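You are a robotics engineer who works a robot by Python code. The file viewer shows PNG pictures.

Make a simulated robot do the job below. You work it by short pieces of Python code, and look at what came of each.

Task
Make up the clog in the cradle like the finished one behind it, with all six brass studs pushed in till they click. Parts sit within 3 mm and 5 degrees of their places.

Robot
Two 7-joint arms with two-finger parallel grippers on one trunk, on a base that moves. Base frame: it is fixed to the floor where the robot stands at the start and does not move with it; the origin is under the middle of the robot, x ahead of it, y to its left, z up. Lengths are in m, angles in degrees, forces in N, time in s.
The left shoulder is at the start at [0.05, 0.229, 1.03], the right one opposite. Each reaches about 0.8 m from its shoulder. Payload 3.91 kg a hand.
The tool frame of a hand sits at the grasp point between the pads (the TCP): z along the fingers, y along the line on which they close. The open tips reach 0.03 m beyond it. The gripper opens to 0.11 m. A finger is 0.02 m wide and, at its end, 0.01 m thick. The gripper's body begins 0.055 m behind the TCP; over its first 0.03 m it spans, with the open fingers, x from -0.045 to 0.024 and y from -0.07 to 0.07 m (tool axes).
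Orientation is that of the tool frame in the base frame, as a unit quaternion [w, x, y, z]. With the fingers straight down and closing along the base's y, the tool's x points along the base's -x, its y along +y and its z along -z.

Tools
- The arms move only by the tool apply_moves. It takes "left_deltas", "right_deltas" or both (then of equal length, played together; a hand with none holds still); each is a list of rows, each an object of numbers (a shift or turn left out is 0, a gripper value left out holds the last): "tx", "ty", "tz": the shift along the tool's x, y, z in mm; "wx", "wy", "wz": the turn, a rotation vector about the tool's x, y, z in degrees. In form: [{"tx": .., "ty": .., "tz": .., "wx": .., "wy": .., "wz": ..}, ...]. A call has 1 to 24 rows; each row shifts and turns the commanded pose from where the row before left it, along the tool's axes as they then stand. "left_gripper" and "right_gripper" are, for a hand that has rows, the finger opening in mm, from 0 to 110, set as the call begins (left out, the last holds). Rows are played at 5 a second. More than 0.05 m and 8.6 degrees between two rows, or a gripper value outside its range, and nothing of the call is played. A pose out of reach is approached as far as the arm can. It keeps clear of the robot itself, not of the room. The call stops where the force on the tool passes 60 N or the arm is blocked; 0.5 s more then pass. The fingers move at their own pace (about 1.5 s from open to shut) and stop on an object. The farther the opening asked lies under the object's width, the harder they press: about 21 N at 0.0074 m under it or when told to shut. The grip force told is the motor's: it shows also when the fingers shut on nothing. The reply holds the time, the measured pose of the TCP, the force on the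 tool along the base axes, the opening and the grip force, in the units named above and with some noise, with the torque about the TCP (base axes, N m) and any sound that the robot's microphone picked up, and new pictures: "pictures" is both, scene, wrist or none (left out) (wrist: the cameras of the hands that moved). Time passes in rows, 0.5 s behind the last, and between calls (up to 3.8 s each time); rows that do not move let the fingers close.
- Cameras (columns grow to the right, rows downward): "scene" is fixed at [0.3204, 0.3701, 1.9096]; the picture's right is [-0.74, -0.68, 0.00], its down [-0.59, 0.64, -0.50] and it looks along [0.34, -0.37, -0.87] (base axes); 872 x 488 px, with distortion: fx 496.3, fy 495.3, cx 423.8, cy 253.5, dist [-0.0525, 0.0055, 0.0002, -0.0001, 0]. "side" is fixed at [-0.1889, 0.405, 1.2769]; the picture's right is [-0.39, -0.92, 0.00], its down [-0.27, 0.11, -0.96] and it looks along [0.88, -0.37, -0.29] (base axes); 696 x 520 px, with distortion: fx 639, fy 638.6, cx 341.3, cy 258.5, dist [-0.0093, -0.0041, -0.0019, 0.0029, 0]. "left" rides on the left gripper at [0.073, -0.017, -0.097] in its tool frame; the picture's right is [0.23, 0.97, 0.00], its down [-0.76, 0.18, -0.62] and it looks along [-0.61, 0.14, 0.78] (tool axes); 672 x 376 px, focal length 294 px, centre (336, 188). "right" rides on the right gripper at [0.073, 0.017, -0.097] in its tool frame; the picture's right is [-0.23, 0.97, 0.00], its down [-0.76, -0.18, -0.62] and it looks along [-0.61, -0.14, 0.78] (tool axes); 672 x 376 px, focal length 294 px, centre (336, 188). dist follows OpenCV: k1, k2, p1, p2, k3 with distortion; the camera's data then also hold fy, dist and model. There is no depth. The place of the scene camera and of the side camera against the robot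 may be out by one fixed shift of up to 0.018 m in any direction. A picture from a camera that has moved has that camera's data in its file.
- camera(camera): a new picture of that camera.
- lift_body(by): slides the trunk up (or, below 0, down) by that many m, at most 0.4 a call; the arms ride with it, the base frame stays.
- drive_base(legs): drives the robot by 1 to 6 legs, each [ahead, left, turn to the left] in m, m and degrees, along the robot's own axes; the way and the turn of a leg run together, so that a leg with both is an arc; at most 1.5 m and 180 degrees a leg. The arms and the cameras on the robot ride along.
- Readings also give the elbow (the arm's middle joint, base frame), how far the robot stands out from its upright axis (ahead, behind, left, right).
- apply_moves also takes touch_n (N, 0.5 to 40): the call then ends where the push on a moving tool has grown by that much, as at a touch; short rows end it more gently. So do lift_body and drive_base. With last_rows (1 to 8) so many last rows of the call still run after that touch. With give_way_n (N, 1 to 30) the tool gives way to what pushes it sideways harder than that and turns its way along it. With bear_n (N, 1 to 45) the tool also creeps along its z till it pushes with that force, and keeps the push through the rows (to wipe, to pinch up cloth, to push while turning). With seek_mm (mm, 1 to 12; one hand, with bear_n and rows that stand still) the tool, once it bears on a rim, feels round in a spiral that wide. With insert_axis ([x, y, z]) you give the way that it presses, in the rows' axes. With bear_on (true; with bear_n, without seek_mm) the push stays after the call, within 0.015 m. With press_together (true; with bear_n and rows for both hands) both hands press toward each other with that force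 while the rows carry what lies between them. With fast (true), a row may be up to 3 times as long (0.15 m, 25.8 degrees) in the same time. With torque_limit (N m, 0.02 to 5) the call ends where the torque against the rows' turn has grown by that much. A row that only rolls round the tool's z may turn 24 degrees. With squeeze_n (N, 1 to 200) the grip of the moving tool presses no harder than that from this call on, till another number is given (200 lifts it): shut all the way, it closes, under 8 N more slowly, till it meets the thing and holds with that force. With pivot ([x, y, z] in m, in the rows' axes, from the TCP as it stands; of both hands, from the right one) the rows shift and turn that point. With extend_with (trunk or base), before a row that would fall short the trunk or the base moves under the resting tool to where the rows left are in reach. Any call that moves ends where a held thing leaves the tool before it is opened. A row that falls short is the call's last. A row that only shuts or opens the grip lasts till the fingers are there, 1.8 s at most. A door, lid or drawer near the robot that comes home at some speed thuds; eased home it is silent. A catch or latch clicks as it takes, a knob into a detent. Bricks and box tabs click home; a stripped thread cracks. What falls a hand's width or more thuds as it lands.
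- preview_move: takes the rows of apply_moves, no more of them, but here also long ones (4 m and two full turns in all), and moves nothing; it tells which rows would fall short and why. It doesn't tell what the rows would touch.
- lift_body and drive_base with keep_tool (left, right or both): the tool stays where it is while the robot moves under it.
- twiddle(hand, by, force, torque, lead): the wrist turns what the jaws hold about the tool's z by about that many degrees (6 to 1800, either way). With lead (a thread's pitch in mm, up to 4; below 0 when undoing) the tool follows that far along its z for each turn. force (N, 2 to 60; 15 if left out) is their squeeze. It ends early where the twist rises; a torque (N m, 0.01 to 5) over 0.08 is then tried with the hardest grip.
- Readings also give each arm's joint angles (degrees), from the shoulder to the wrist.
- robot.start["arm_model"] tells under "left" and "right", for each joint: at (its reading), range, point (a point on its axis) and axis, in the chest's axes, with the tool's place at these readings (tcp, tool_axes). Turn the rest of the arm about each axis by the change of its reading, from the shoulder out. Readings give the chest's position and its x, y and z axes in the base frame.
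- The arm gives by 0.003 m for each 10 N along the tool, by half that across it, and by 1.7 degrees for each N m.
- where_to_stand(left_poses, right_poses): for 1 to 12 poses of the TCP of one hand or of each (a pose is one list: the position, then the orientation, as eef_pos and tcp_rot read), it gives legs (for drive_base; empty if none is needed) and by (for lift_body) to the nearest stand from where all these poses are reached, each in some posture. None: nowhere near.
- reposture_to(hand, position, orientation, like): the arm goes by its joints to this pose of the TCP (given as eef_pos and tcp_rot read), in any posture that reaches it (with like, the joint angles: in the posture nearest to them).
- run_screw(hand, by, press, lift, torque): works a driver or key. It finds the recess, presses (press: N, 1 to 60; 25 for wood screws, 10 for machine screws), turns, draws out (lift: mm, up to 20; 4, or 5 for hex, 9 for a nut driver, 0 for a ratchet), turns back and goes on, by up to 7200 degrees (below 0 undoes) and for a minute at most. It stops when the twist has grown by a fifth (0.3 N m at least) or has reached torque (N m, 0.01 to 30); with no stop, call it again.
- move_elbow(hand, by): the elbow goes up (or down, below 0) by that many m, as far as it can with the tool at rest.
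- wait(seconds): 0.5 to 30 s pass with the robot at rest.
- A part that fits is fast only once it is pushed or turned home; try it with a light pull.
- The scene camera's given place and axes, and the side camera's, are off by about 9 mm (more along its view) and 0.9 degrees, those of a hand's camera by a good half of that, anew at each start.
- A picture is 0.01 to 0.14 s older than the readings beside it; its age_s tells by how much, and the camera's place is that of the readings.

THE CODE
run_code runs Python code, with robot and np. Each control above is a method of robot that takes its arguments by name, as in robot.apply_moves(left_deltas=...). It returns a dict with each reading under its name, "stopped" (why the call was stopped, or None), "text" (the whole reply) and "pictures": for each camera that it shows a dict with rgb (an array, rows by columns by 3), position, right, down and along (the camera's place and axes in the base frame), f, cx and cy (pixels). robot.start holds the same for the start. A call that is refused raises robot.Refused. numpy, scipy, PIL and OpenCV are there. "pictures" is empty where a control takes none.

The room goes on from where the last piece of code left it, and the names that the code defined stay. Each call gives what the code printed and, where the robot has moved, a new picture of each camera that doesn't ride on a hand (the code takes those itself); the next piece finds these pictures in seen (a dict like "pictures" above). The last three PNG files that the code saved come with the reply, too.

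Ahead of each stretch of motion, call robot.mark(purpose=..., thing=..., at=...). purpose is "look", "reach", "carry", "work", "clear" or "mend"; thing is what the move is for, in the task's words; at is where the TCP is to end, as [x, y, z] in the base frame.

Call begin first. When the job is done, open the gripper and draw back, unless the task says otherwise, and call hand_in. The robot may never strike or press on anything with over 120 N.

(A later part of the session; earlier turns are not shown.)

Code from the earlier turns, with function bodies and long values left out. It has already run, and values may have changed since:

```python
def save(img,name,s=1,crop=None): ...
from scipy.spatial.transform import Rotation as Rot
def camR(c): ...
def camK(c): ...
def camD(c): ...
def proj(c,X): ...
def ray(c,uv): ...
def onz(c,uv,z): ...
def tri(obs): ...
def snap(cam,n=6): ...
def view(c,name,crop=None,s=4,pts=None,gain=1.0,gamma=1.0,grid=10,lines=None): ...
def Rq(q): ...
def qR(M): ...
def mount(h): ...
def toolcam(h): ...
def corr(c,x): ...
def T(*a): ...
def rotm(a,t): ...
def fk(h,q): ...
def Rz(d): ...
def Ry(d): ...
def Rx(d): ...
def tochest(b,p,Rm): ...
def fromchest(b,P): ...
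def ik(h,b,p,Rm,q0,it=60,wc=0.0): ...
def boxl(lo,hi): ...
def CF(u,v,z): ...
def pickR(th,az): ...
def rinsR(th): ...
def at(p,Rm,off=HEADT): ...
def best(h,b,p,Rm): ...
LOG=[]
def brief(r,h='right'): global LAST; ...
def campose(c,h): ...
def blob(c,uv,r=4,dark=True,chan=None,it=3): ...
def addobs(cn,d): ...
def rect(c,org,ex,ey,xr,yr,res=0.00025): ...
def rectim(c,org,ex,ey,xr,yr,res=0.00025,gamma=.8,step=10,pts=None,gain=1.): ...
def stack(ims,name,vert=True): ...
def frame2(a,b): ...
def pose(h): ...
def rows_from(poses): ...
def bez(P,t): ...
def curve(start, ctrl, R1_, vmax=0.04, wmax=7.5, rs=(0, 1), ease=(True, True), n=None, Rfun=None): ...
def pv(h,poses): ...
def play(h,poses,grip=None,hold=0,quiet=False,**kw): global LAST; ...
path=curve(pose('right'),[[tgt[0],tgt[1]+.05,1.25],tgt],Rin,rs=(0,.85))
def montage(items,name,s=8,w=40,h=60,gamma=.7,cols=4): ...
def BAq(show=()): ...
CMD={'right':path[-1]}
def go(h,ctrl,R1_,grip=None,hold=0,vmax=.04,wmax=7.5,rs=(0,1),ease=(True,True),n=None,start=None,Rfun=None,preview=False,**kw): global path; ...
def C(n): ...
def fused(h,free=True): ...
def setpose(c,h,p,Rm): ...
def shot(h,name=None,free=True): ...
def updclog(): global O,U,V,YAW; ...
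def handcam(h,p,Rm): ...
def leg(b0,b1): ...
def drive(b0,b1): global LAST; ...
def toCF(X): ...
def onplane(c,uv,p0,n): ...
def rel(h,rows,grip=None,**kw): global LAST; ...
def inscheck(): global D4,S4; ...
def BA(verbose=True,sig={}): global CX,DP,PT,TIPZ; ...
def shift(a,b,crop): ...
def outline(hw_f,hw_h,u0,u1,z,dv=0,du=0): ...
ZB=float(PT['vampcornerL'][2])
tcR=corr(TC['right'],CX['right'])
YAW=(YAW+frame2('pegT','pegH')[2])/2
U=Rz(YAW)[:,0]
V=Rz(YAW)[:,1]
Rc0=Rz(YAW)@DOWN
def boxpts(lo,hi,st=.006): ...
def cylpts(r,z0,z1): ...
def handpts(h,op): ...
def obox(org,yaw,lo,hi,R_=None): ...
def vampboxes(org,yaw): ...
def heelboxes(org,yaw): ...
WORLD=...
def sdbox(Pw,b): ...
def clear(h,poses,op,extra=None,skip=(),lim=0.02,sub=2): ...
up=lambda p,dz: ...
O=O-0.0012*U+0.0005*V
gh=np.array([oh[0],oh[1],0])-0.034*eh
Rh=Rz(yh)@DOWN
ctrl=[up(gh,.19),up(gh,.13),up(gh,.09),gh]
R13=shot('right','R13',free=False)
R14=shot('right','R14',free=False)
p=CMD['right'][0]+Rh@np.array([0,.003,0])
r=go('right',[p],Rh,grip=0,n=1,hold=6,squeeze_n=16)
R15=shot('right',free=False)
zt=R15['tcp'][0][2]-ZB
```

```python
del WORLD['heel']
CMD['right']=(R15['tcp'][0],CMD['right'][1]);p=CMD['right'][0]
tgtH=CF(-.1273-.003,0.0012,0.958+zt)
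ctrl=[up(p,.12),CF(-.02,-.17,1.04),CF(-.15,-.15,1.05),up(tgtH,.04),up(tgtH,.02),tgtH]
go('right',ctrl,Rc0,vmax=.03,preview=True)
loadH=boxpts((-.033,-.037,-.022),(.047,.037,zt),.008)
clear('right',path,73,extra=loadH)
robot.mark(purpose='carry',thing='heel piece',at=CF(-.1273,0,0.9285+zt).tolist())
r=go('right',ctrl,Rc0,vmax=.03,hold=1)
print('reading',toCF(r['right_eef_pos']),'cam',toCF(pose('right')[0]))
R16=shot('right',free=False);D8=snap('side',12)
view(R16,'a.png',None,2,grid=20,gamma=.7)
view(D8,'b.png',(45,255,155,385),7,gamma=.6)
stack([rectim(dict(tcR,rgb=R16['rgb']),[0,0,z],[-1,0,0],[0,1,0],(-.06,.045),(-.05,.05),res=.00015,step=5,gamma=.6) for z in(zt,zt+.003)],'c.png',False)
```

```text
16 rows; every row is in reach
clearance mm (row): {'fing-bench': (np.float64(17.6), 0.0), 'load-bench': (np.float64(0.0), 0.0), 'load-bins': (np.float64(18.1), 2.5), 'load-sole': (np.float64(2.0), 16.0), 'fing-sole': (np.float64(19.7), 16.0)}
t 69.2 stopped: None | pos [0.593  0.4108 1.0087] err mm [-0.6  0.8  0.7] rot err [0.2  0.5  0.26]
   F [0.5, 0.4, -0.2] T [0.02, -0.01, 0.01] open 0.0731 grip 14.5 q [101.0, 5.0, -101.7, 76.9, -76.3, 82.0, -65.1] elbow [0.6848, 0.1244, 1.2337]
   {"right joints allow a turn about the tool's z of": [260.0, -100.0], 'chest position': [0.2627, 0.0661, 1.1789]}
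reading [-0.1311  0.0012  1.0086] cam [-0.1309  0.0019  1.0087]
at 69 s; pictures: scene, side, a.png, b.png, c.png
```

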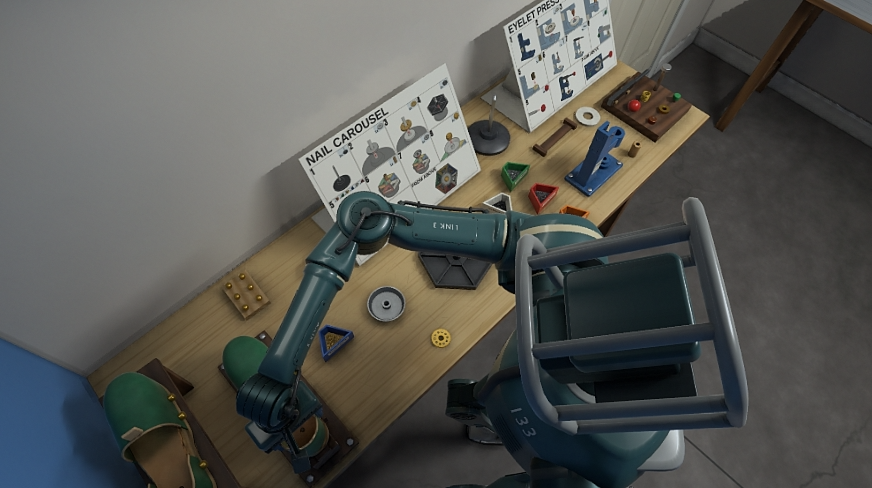

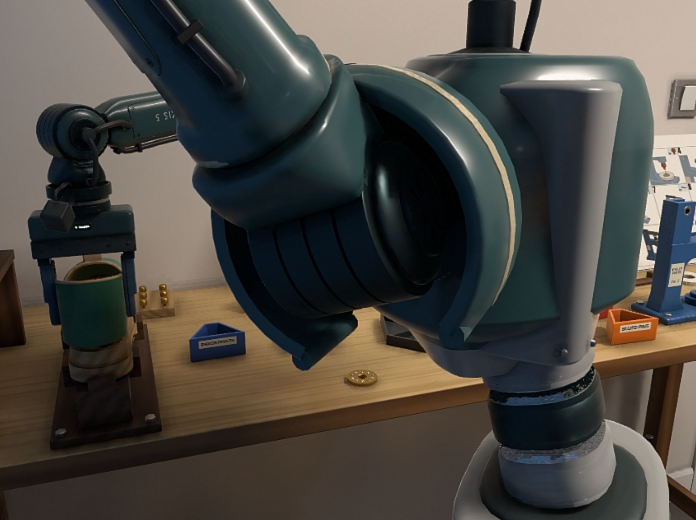

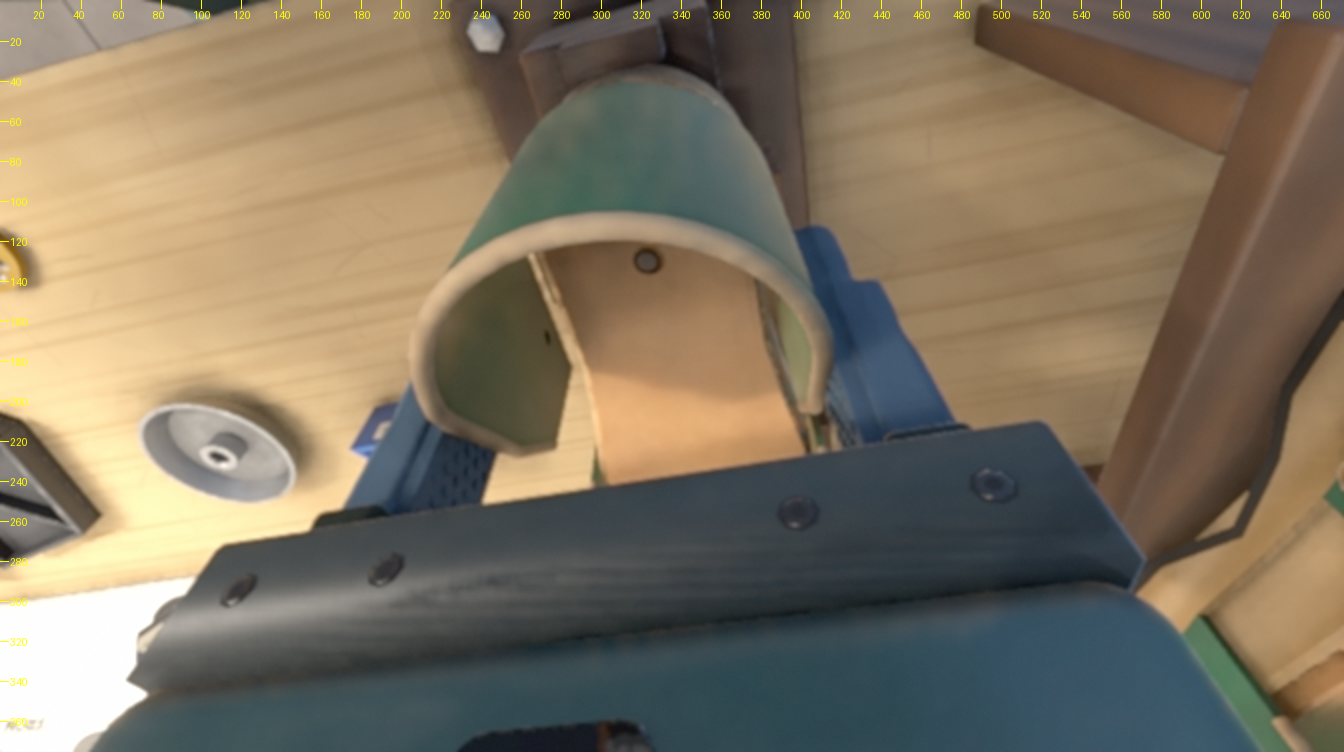

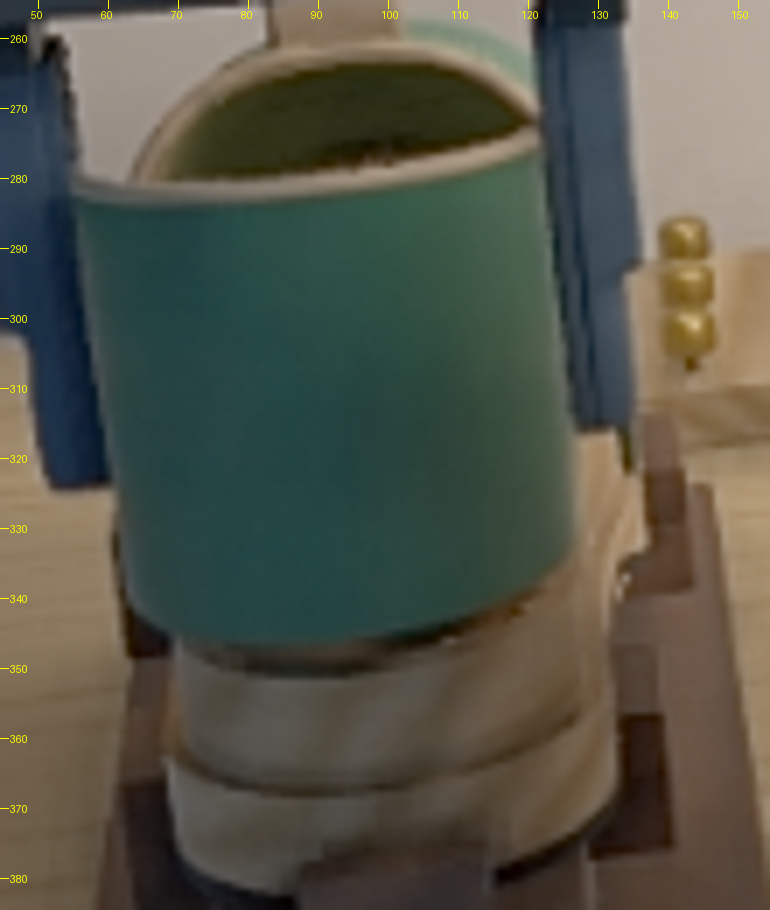

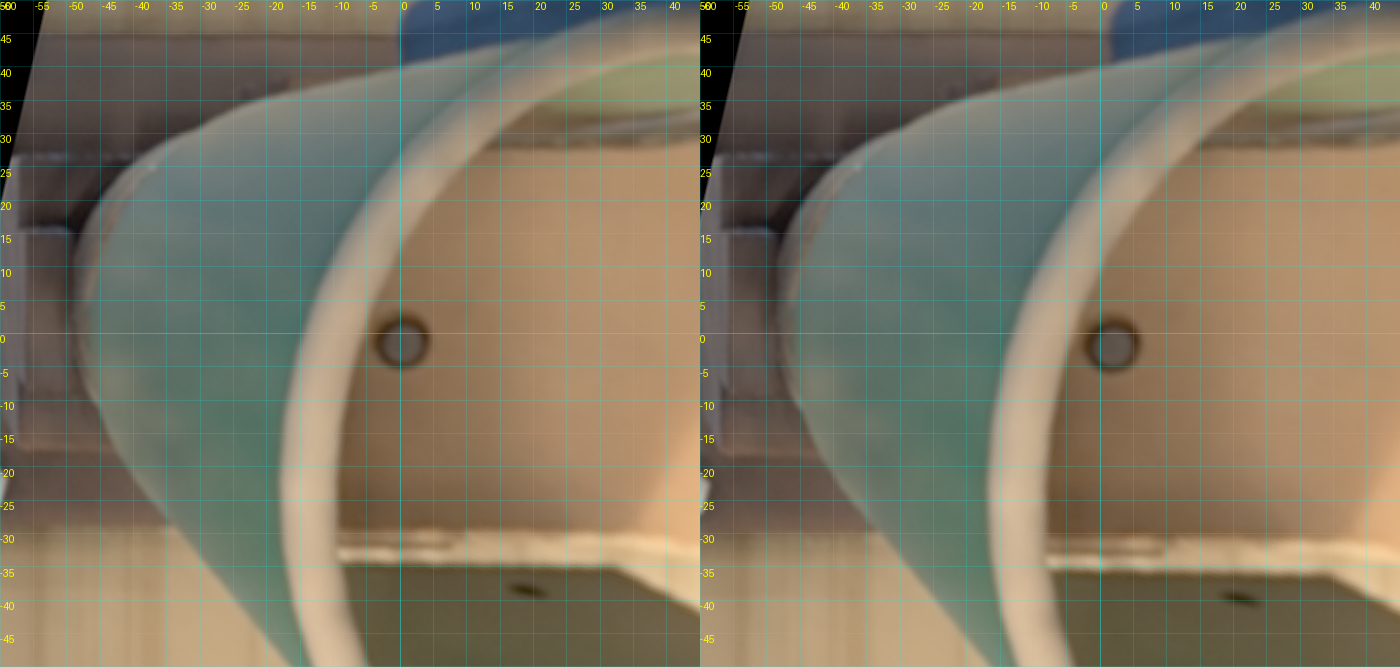

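```python
r=rel('right',[dict(ty=-0.9,tx=.4,wz=-.3),dict(ty=-0.3,tz=1.5),dict(tz=2),dict(tz=2.5),dict(tz=2.5),dict(tz=2.5)]+[dict(tz=3.5)]*4+[dict(tz=2)]*5,touch_n=5)
R17=shot('right',free=False);D9=snap('side',12)
view(D9,'b.png',(45,255,155,385),7,gamma=.6)
zi=R17['tcp'][0][2]-0.956
stack([rectim(dict(tcR,rgb=R17['rgb']),[0,0,z],[-1,0,0],[0,1,0],(-.06,.045),(-.05,.05),res=.00015,step=5,gamma=.6) for z in(zt,zi)],'c.png',False)
```

```text
t 72.7 stopped: stopped in row 15 (right hand): the force on the tool changed by as much as was asked; the commanded pose now lies on the row's line, as far along as the tool got | pos [0.592  0.4088 0.9782] CF [-0.1319 -0.0001  0.9782]
   F [0.1, 0.4, 1.3] T [-0.03, -0.02, 0.03] open 0.0731 grip 14.8 q [98.3, 5.0, -103.4, 77.5, -78.6, 79.3, -64.4]
   {'chest position': [0.2626, 0.066, 1.1788]}
at 73 s; pictures: scene, side, b.png, c.png
```

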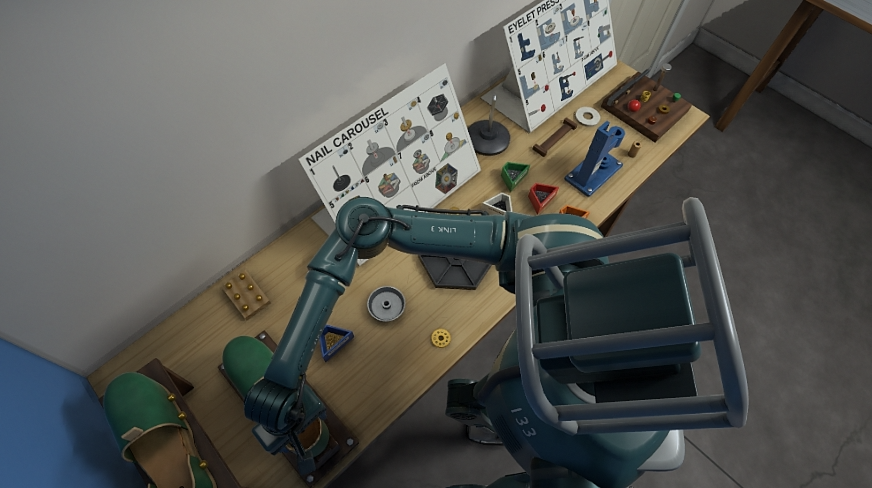

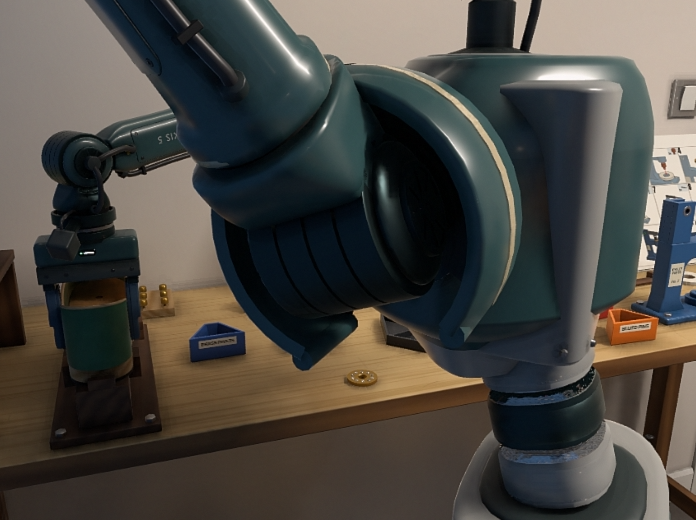

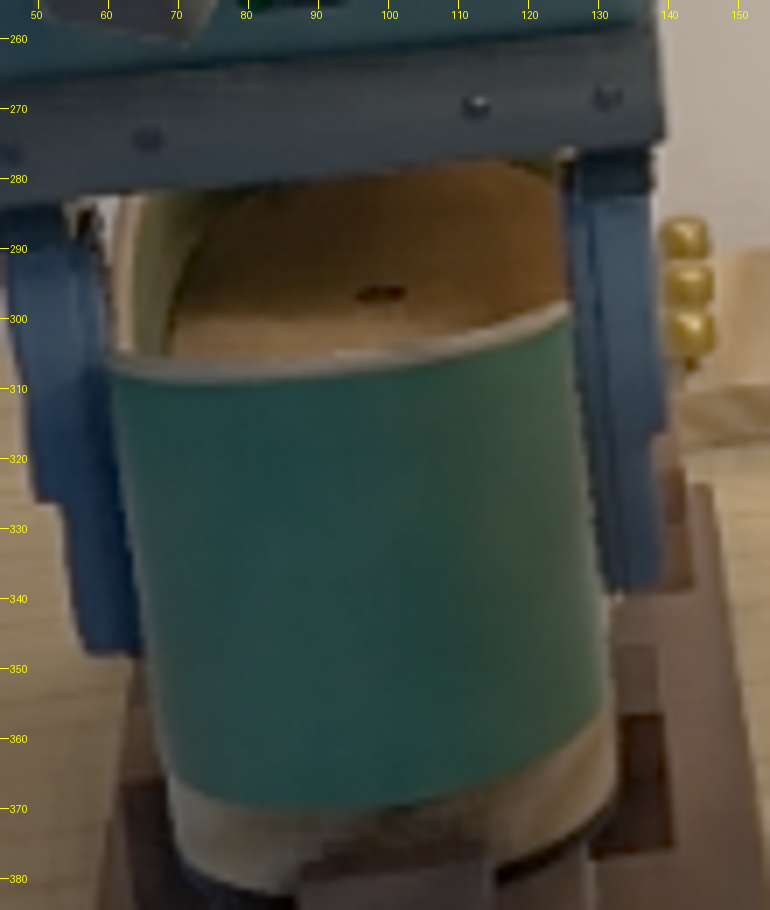

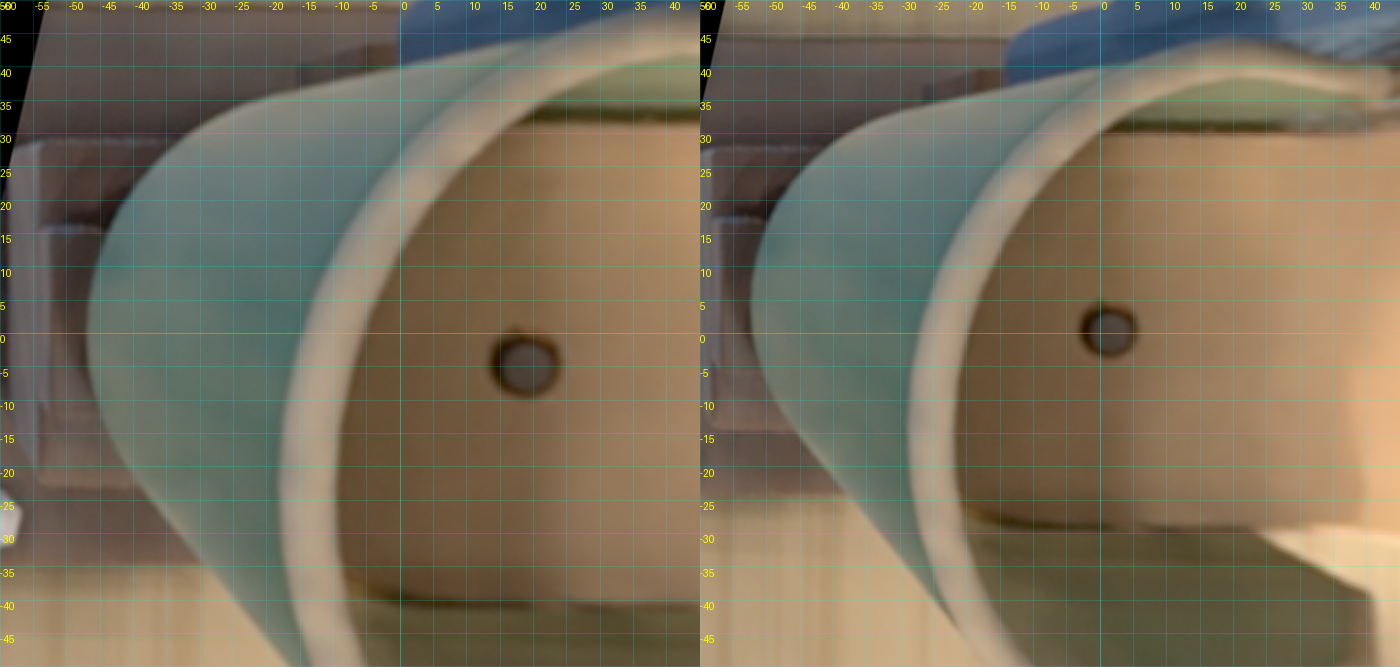

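```python
robot.mark(purpose='work',thing='heel piece',at=CF(-.1268,0,0.978).tolist())
r=rel('right',[dict(tx=-1.5,tz=-0.2),dict(tx=-1.5)]+[dict(tx=-0.9)]*8,touch_n=3)
R18=shot('right',free=False);D9=snap('side',12)
zi=R18['tcp'][0][2]-0.956
print('peg in hand',onz(tcR,blob(R18,proj(tcR,[.003,0,zi])[0],r=13),zi))
stack([rectim(dict(tcR,rgb=R18['rgb']),[0,0,z],[-1,0,0],[0,1,0],(-.06,.045),(-.05,.05),res=.00015,step=5,gamma=.6) for z in(zt,zi)],'c.png',False)
```

```text
t 75.2 stopped: stopped in row 10 (right hand): the force on the tool changed by as much as was asked; the commanded pose now lies on the row's line, as far along as the tool got | pos [0.6007 0.4072 0.978 ] CF [-0.1231 -0.0011  0.978 ]
   F [-1.0, 0.1, -0.9] T [-0.02, 0.02, 0.01] open 0.0731 grip 14.8 q [98.1, 5.6, -103.3, 77.0, -78.6, 79.4, -65.6]
   {'chest position': [0.2626, 0.0661, 1.1789]}
peg in hand [0.0056 0.0005 0.022 ]
at 75 s; pictures: scene, side, c.png
```

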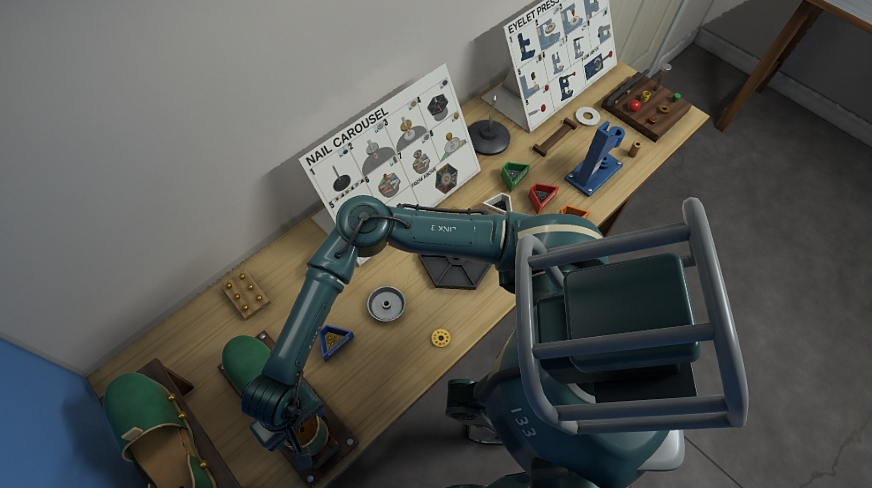

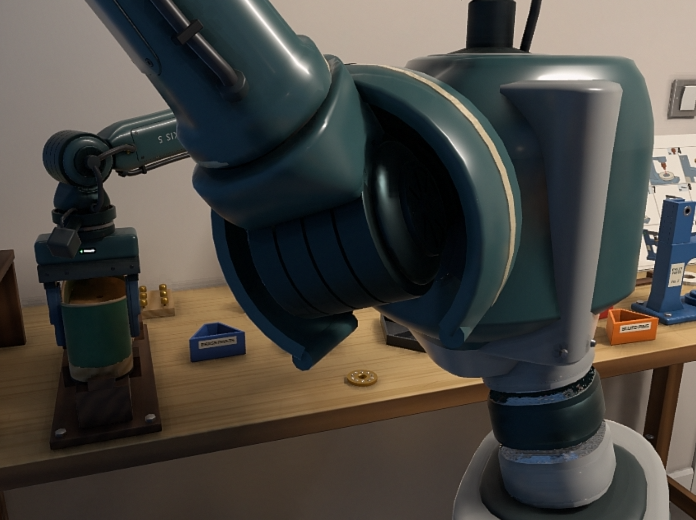

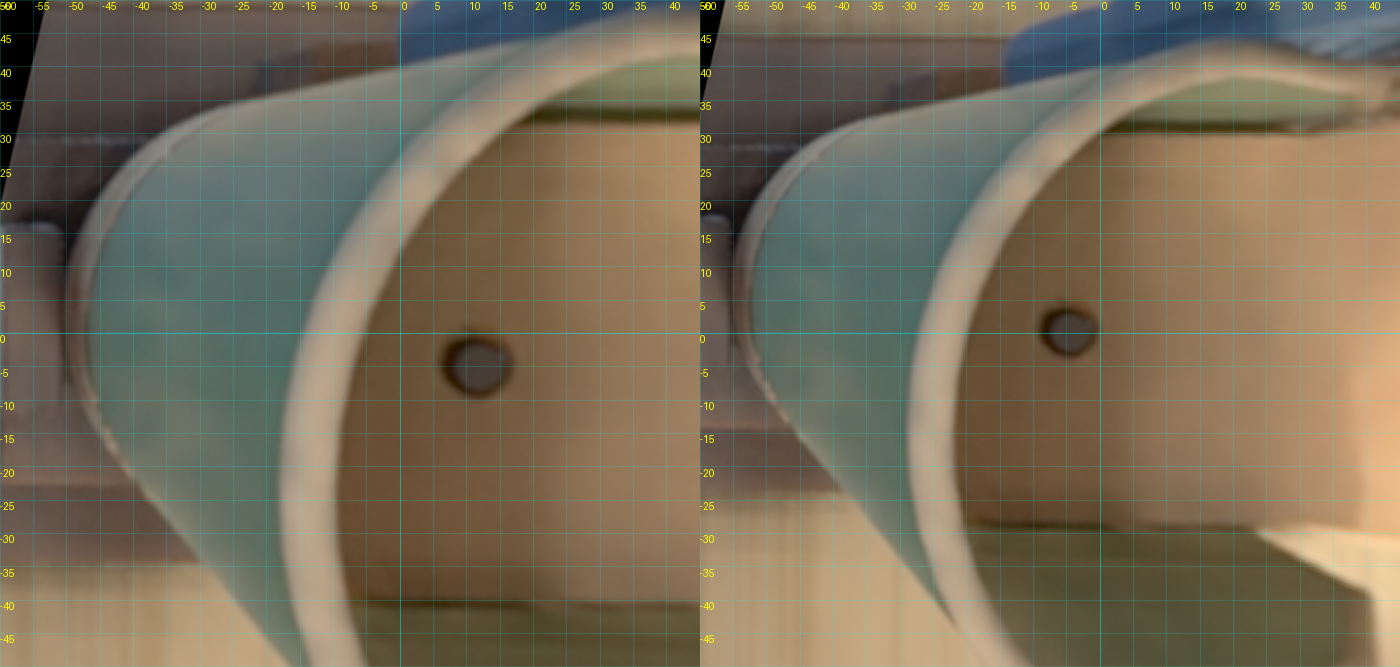

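```python
O=O+0.0025*U-0.0005*V
WORLD['vamp']=vampboxes(CF(-.0425,0,.9285),YAW);WORLD['heel']=heelboxes(CF(-.094,0,.9285),YAW)
STUDS=['s1r','s1l','s2r','s2l','s3r','s3l']
def studworld(left):
    WORLD['studs']=[obox(PT[k],-5.6,(-.0065,-.0065,-.012),(.0065,.0065,.0065)) for k in left]
studworld([k for k in STUDS if k!='s2r'])
TH=40
def HT(): return np.array([0.0055,0,TIPZ-0.004])
BS=(0.2615,0.067,41.44,1.178)
q=LAST['right_joint angles']
for az in(20,30,40):
    for k in('s2r','s3l'):
        Rp=pickR(TH,az);x=ik('right',BS,at(PT[k],Rp,HT()),Rp,[70,50,-95,80,-140,50,-105],wc=.3);print(az,k,np.round(x[0]),round(x[1],4),np.round(x[3][3],2))
for u,v in((.02,-.075),(-.02,-.055),(-.114,-.066)):
    Rp=rinsR(TH);x=ik('right',BS,at(CF(u,v,.9385),Rp,HT()),Rp,[50,60,-68,121,-123,38,20],wc=.3);print(u,np.round(x[0]),round(x[1],4),np.round(x[3][3],2))
CMD['right']=fused('right',False);p=CMD['right'][0]
a=[CMD['right']]*2+curve(CMD['right'],[up(p,.07)],CMD['right'][1],vmax=.028);clear('right',a,90)
Rp=pickR(TH,30);pre=at(up(PT['s2r'],.035),Rp,HT())
ctrl=[CF(-.10,-.13,1.06),up(pre,.07)+[-.04,-.04,0],pre]
b=curve(a[-1],ctrl,Rp,vmax=.038);clear('right',b,60);pv('right',a+b[1:])
```

```text
20 s2r [  83.   38. -104.   77. -134.   57.  -99.] 0.0 [ 0.76 -0.04  1.14]
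20 s3l [  83.   29. -105.   59. -126.   51. -108.] 0.0 [0.75 0.01 1.14]
30 s2r [  81.   42. -101.   79. -133.   51. -110.] 0.0 [ 0.76 -0.06  1.14]
30 s3l [  82.   33. -104.   61. -123.   45. -120.] 0.0 [ 0.75 -0.01  1.14]
40 s2r [  81.   45. -101.   79. -128.   43. -124.] 0.0 [ 0.76 -0.07  1.14]
40 s3l [  82.   36. -103.   61. -116.   38. -135.] 0.0 [ 0.75 -0.02  1.14]
0.02 [  54.   55.  -65.  112. -120.   43.   12.] 0.0 [ 0.73 -0.15  1.07]
-0.02 [  52.   49.  -64.  115. -129.   48.   20.] 0.0 [ 0.73 -0.12  1.05]
-0.114 [  45.   42.  -64.  128. -146.   61.   34.] 0.0 [ 0.71 -0.1   1.01]
clearance mm (row): {'fing-sole': (np.float64(11.4), 0.0), 'fing-heel': (np.float64(8.4), 0.0)}
clearance mm (row): {'fing-heel': (np.float64(15.2), 0.0), 'fing-vamp': (np.float64(10.1), 4.5)}
21 rows; every row is in reach
at 75 s; pictures: scene, side
```

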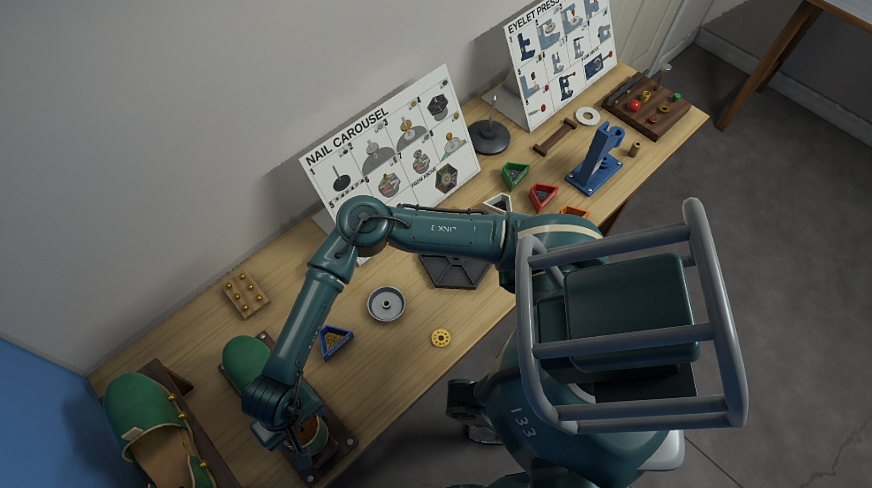

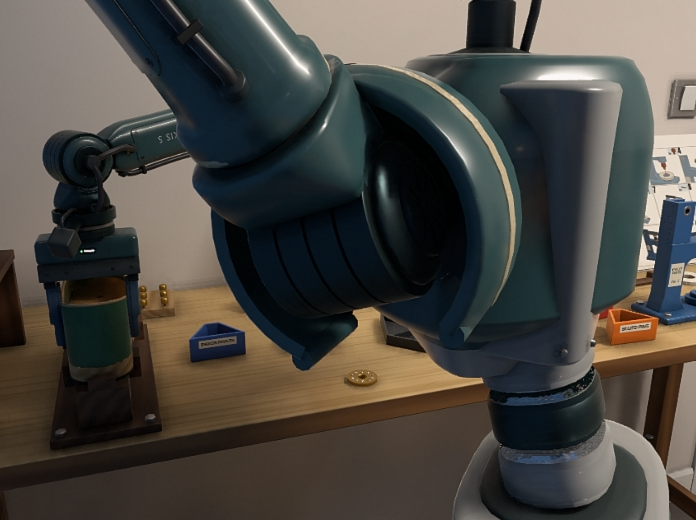

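```python
robot.mark(purpose='clear',thing='heel piece',at=up(p,.07).tolist())
r=play('right',a,grip=90);CMD['right']=a[-1]
R19=shot('right','R19',free=False);S8=snap('scene');D10=snap('side')
Rp=pickR(TH,25);pre=at(up(PT['s2r'],.03),Rp,HT())
ctrl=[CF(-.13,-.15,1.06),up(pre,.07)+[-.05,-.05,0],pre]
go('right',ctrl,Rp,vmax=.038,preview=True);clear('right',path,60)
robot.mark(purpose='reach',thing='brass stud 1',at=at(PT['s2r'],Rp,HT()).tolist())
r=go('right',ctrl,Rp,grip=26,vmax=.038,hold=1)
print('reading',np.array(r['right_eef_pos'])-pre)
R20=shot('right','R20',free=False)
view(R19,'a.png',None,2,grid=20,gamma=.8)
view(R20,'b.png',None,2,grid=20,gamma=.8,pts=proj(C('R20'),[PT[k] for k in STUDS]))
```

```text
t 77.2 stopped: None | pos [0.6013 0.4082 1.0479] err mm [ 0.6  1.  -0.1] rot err [-0.28 -0.39  0.07]
   F [-0.2, 0.4, -0.4] T [-0.02, 0.0, -0.02] open 0.0898 grip 0.0 q [104.2, 5.6, -98.9, 75.5, -74.2, 86.6, -66.7] elbow [0.6861, 0.1215, 1.25]
   {"right joints allow a turn about the tool's z of": [260.0, -100.0], 'chest position': [0.2626, 0.066, 1.1789]}
14 rows; every row is in reach
clearance mm (row): {'fing-heel': (np.float64(15.2), 0.0), 'fing-studs': (np.float64(18.9), 14.0)}
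t 80.3 stopped: None | pos [0.9355 0.2843 0.9249] err mm [ 1.9  2.6 -0.1] rot err [-0.32 -0.27  0.05]
   F [-0.1, -0.7, 1.4] T [0.03, -0.03, 0.03] open 0.0259 grip 0.1 q [95.0, 37.7, -119.1, 79.7, -125.1, 49.5, -99.8] elbow [0.76, -0.036, 1.193]
   {"right joints allow a turn about the tool's z of": [310.0, -80.0], 'chest position': [0.2623, 0.066, 1.1805]}
reading [0.0005 0.0033 0.0003]
at 80 s; pictures: scene, side, a.png, b.png
```

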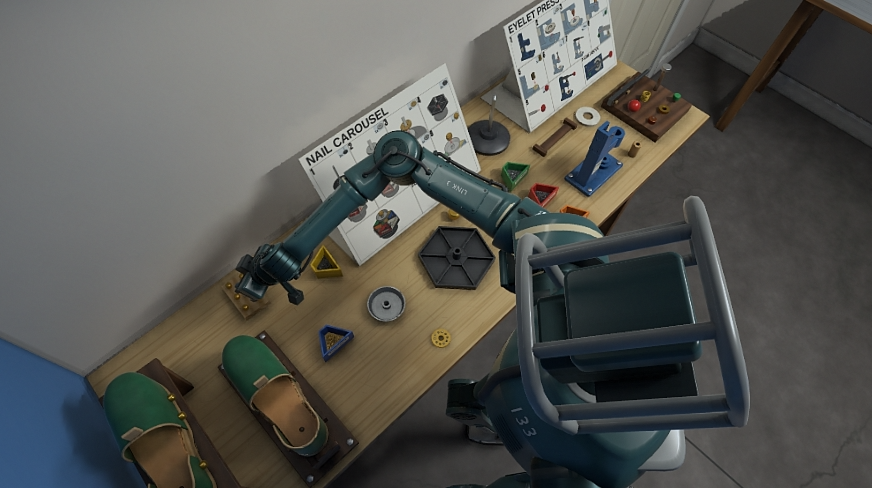

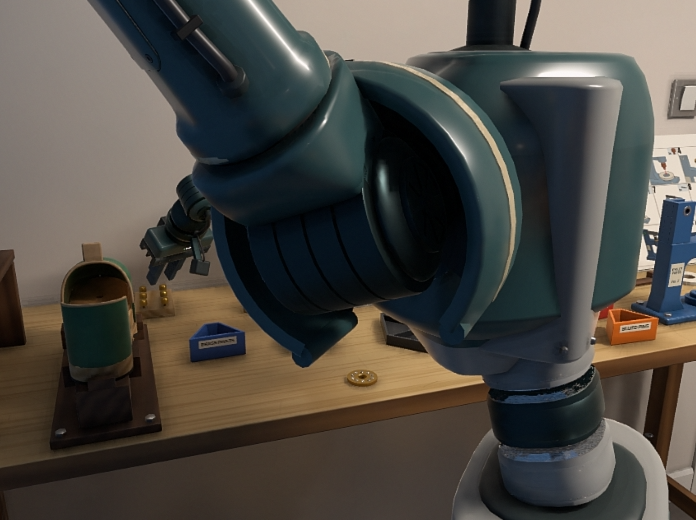

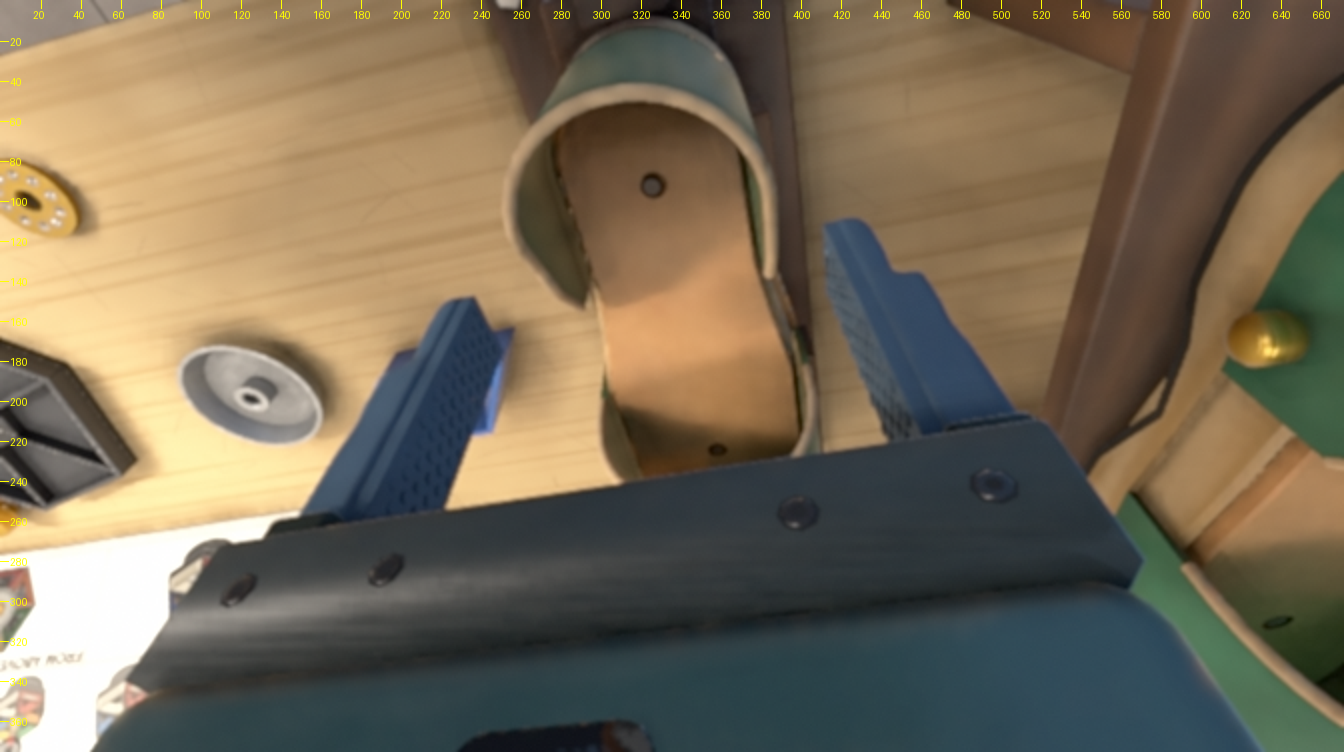

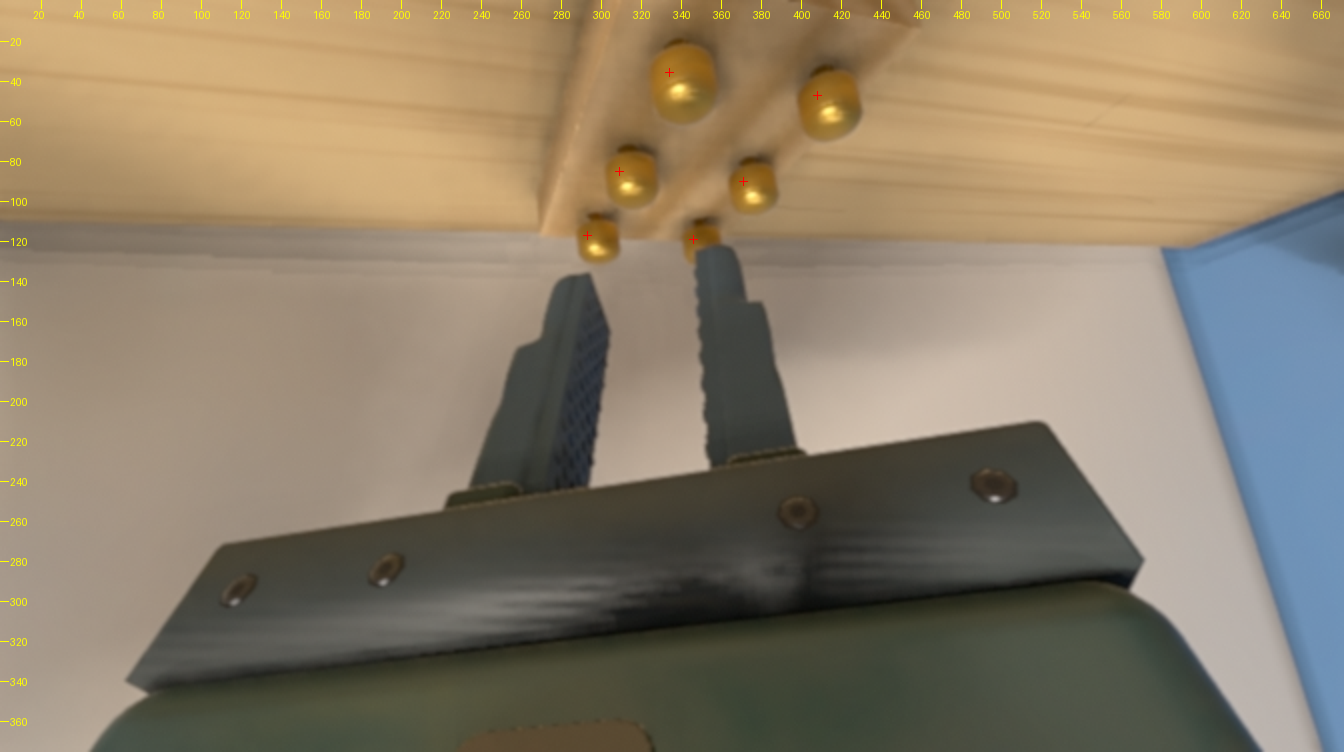

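```python
def fkworld(l,h='right',chest=None):
    p,Rm,_,_=fk(h,l[h+'_joint angles']);A=np.array(l['chest axes']).T
    return np.array(chest if chest is not None else l['chest position'])+A@p,A@Rm
for l in LOG[7:]:
    pf,Rf=fkworld(l,chest=[0.2615,0.067,1.1785])
    print(l['clock'],np.array(l['right_eef_pos']),np.round((pf-l['right_eef_pos'])*1000,1),np.round(np.degrees(Rot.from_matrix(Rf@Rq(l['right_tcp_rot']).T).as_rotvec()),2),l['chest position'],l['chest axes'][0],l['robot x, y, heading'])
view(R20,'a.png',(270,10,440,180),7,gamma=.8)
```

```text
22.0 [0.6942 0.4017 0.9927] [-0.8 -0.4  1.5] [-0.12 -0.05  0.09] [0.261, 0.0679, 1.1779] [0.7494, 0.6621, -0.0001] [0.2637, 0.0657, 41.4]
23.8 [0.6956 0.4021 0.9843] [0.2 0.3 1.4] [-0.1   0.02 -0.01] [0.2609, 0.0678, 1.1779] [0.7494, 0.6621, 0.0001] [0.2637, 0.0657, 41.4]
25.7 [0.6981 0.4021 0.9835] [-1.7 -0.   2.1] [-0.01 -0.02  0.03] [0.2609, 0.0679, 1.1779] [0.7494, 0.6621, 0.0] [0.2637, 0.0658, 41.4]
26.1 [0.6966 0.4028 0.9851] [-0.1 -0.5  0.7] [-0.07  0.03 -0.12] [0.261, 0.0678, 1.1779] [0.7495, 0.662, 0.0] [0.2637, 0.0657, 41.4]
43.2 [0.6956 0.4002 0.9838] [0.1 1.4 2.3] [ 0.01  0.05 -0.04] [0.2608, 0.0674, 1.178] [0.7496, 0.6619, 0.0004] [0.2637, 0.0657, 41.3]
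44.2 [0.6966 0.4018 0.9847] [-1.1 -0.2  0.6] [-0.17 -0.   -0.17] [0.261, 0.0675, 1.1779] [0.7494, 0.6621, 0.0002] [0.2637, 0.0657, 41.4]
45.8 [0.6945 0.402  0.9912] [-0.2  0.2  1.1] [-0.18  0.09 -0.16] [0.261, 0.0679, 1.1779] [0.7494, 0.6621, 0.0] [0.2637, 0.0657, 41.4]
48.8 [0.5818 0.2353 0.8958] [ 0.  -0.5  2.6] [-0.01 -0.05 -0.12] [0.261, 0.0679, 1.1782] [0.7494, 0.6621, -0.0001] [0.2637, 0.0658, 41.4]
50.3 [0.5815 0.2331 0.8959] [-0.1 -0.2  1.7] [-0.08 -0.01 -0.08] [0.261, 0.0679, 1.1782] [0.7494, 0.6621, 0.0] [0.2637, 0.0658, 41.4]
53.7 [0.7399 0.3951 1.0087] [-1.2  0.5  1.1] [-0.17  0.19  0.05] [0.2611, 0.0679, 1.1781] [0.7494, 0.6621, -0.0001] [0.2637, 0.0657, 41.4]
57.0 [0.7355 0.3986 0.9793] [1.2 1.  0.2] [-0.11  0.08 -0.05] [0.2609, 0.0678, 1.1781] [0.7494, 0.6621, 0.0001] [0.2637, 0.0658, 41.4]
58.9 [0.7336 0.3992 0.9783] [0.3 0.8 1.4] [ 0.04 -0.   -0.06] [0.261, 0.0678, 1.1781] [0.7494, 0.6621, 0.0] [0.2636, 0.0658, 41.4]
61.0 [0.7357 0.401  1.059 ] [-1.  -0.4  1.2] [-0.13  0.04 -0.03] [0.2609, 0.0679, 1.1781] [0.7494, 0.6621, 0.0] [0.2637, 0.0657, 41.4]
64.0 [0.8286 0.2505 0.896 ] [-1.  -0.2  1.4] [-0.12 -0.02  0.08] [0.2609, 0.0678, 1.1779] [0.7494, 0.6621, 0.0] [0.2637, 0.0657, 41.4]
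65.4 [0.8272 0.2546 0.8959] [-0.6  0.2  2.1] [0.09 0.11 0.14] [0.261, 0.0678, 1.1779] [0.7494, 0.6621, 0.0] [0.2637, 0.0658, 41.4]
69.2 [0.5928 0.41   1.0086] [-0.3 -0.  -0.7] [0.03 0.07 0.04] [0.2627, 0.0661, 1.1789] [0.7494, 0.6621, 0.0] [0.2637, 0.0657, 41.4]
72.7 [0.591  0.4089 0.9781] [ 1.2 -0.2  0.2] [ 0.09  0.02 -0.03] [0.2626, 0.066, 1.1788] [0.7494, 0.6621, 0.0001] [0.2637, 0.0658, 41.4]
75.2 [0.5999 0.4069 0.9783] [-1.   1.2 -0. ] [0.13 0.08 0.1 ] [0.2626, 0.0661, 1.1789] [0.7495, 0.662, 0.0001] [0.2637, 0.0657, 41.4]
77.2 [0.5991 0.4085 1.0494] [ 0.7 -0.1 -0.7] [ 0.04 -0.07  0.01] [0.2626, 0.066, 1.1789] [0.7494, 0.6621, 0.0001] [0.2637, 0.0658, 41.4]
80.3 [0.9341 0.2851 0.9252] [ 0.7 -1.2 -2.1] [-0.06 -0.   -0.  ] [0.2623, 0.066, 1.1805] [0.7494, 0.6621, 0.0] [0.2637, 0.0657, 41.4]
at 80 s; pictures: a.png
```

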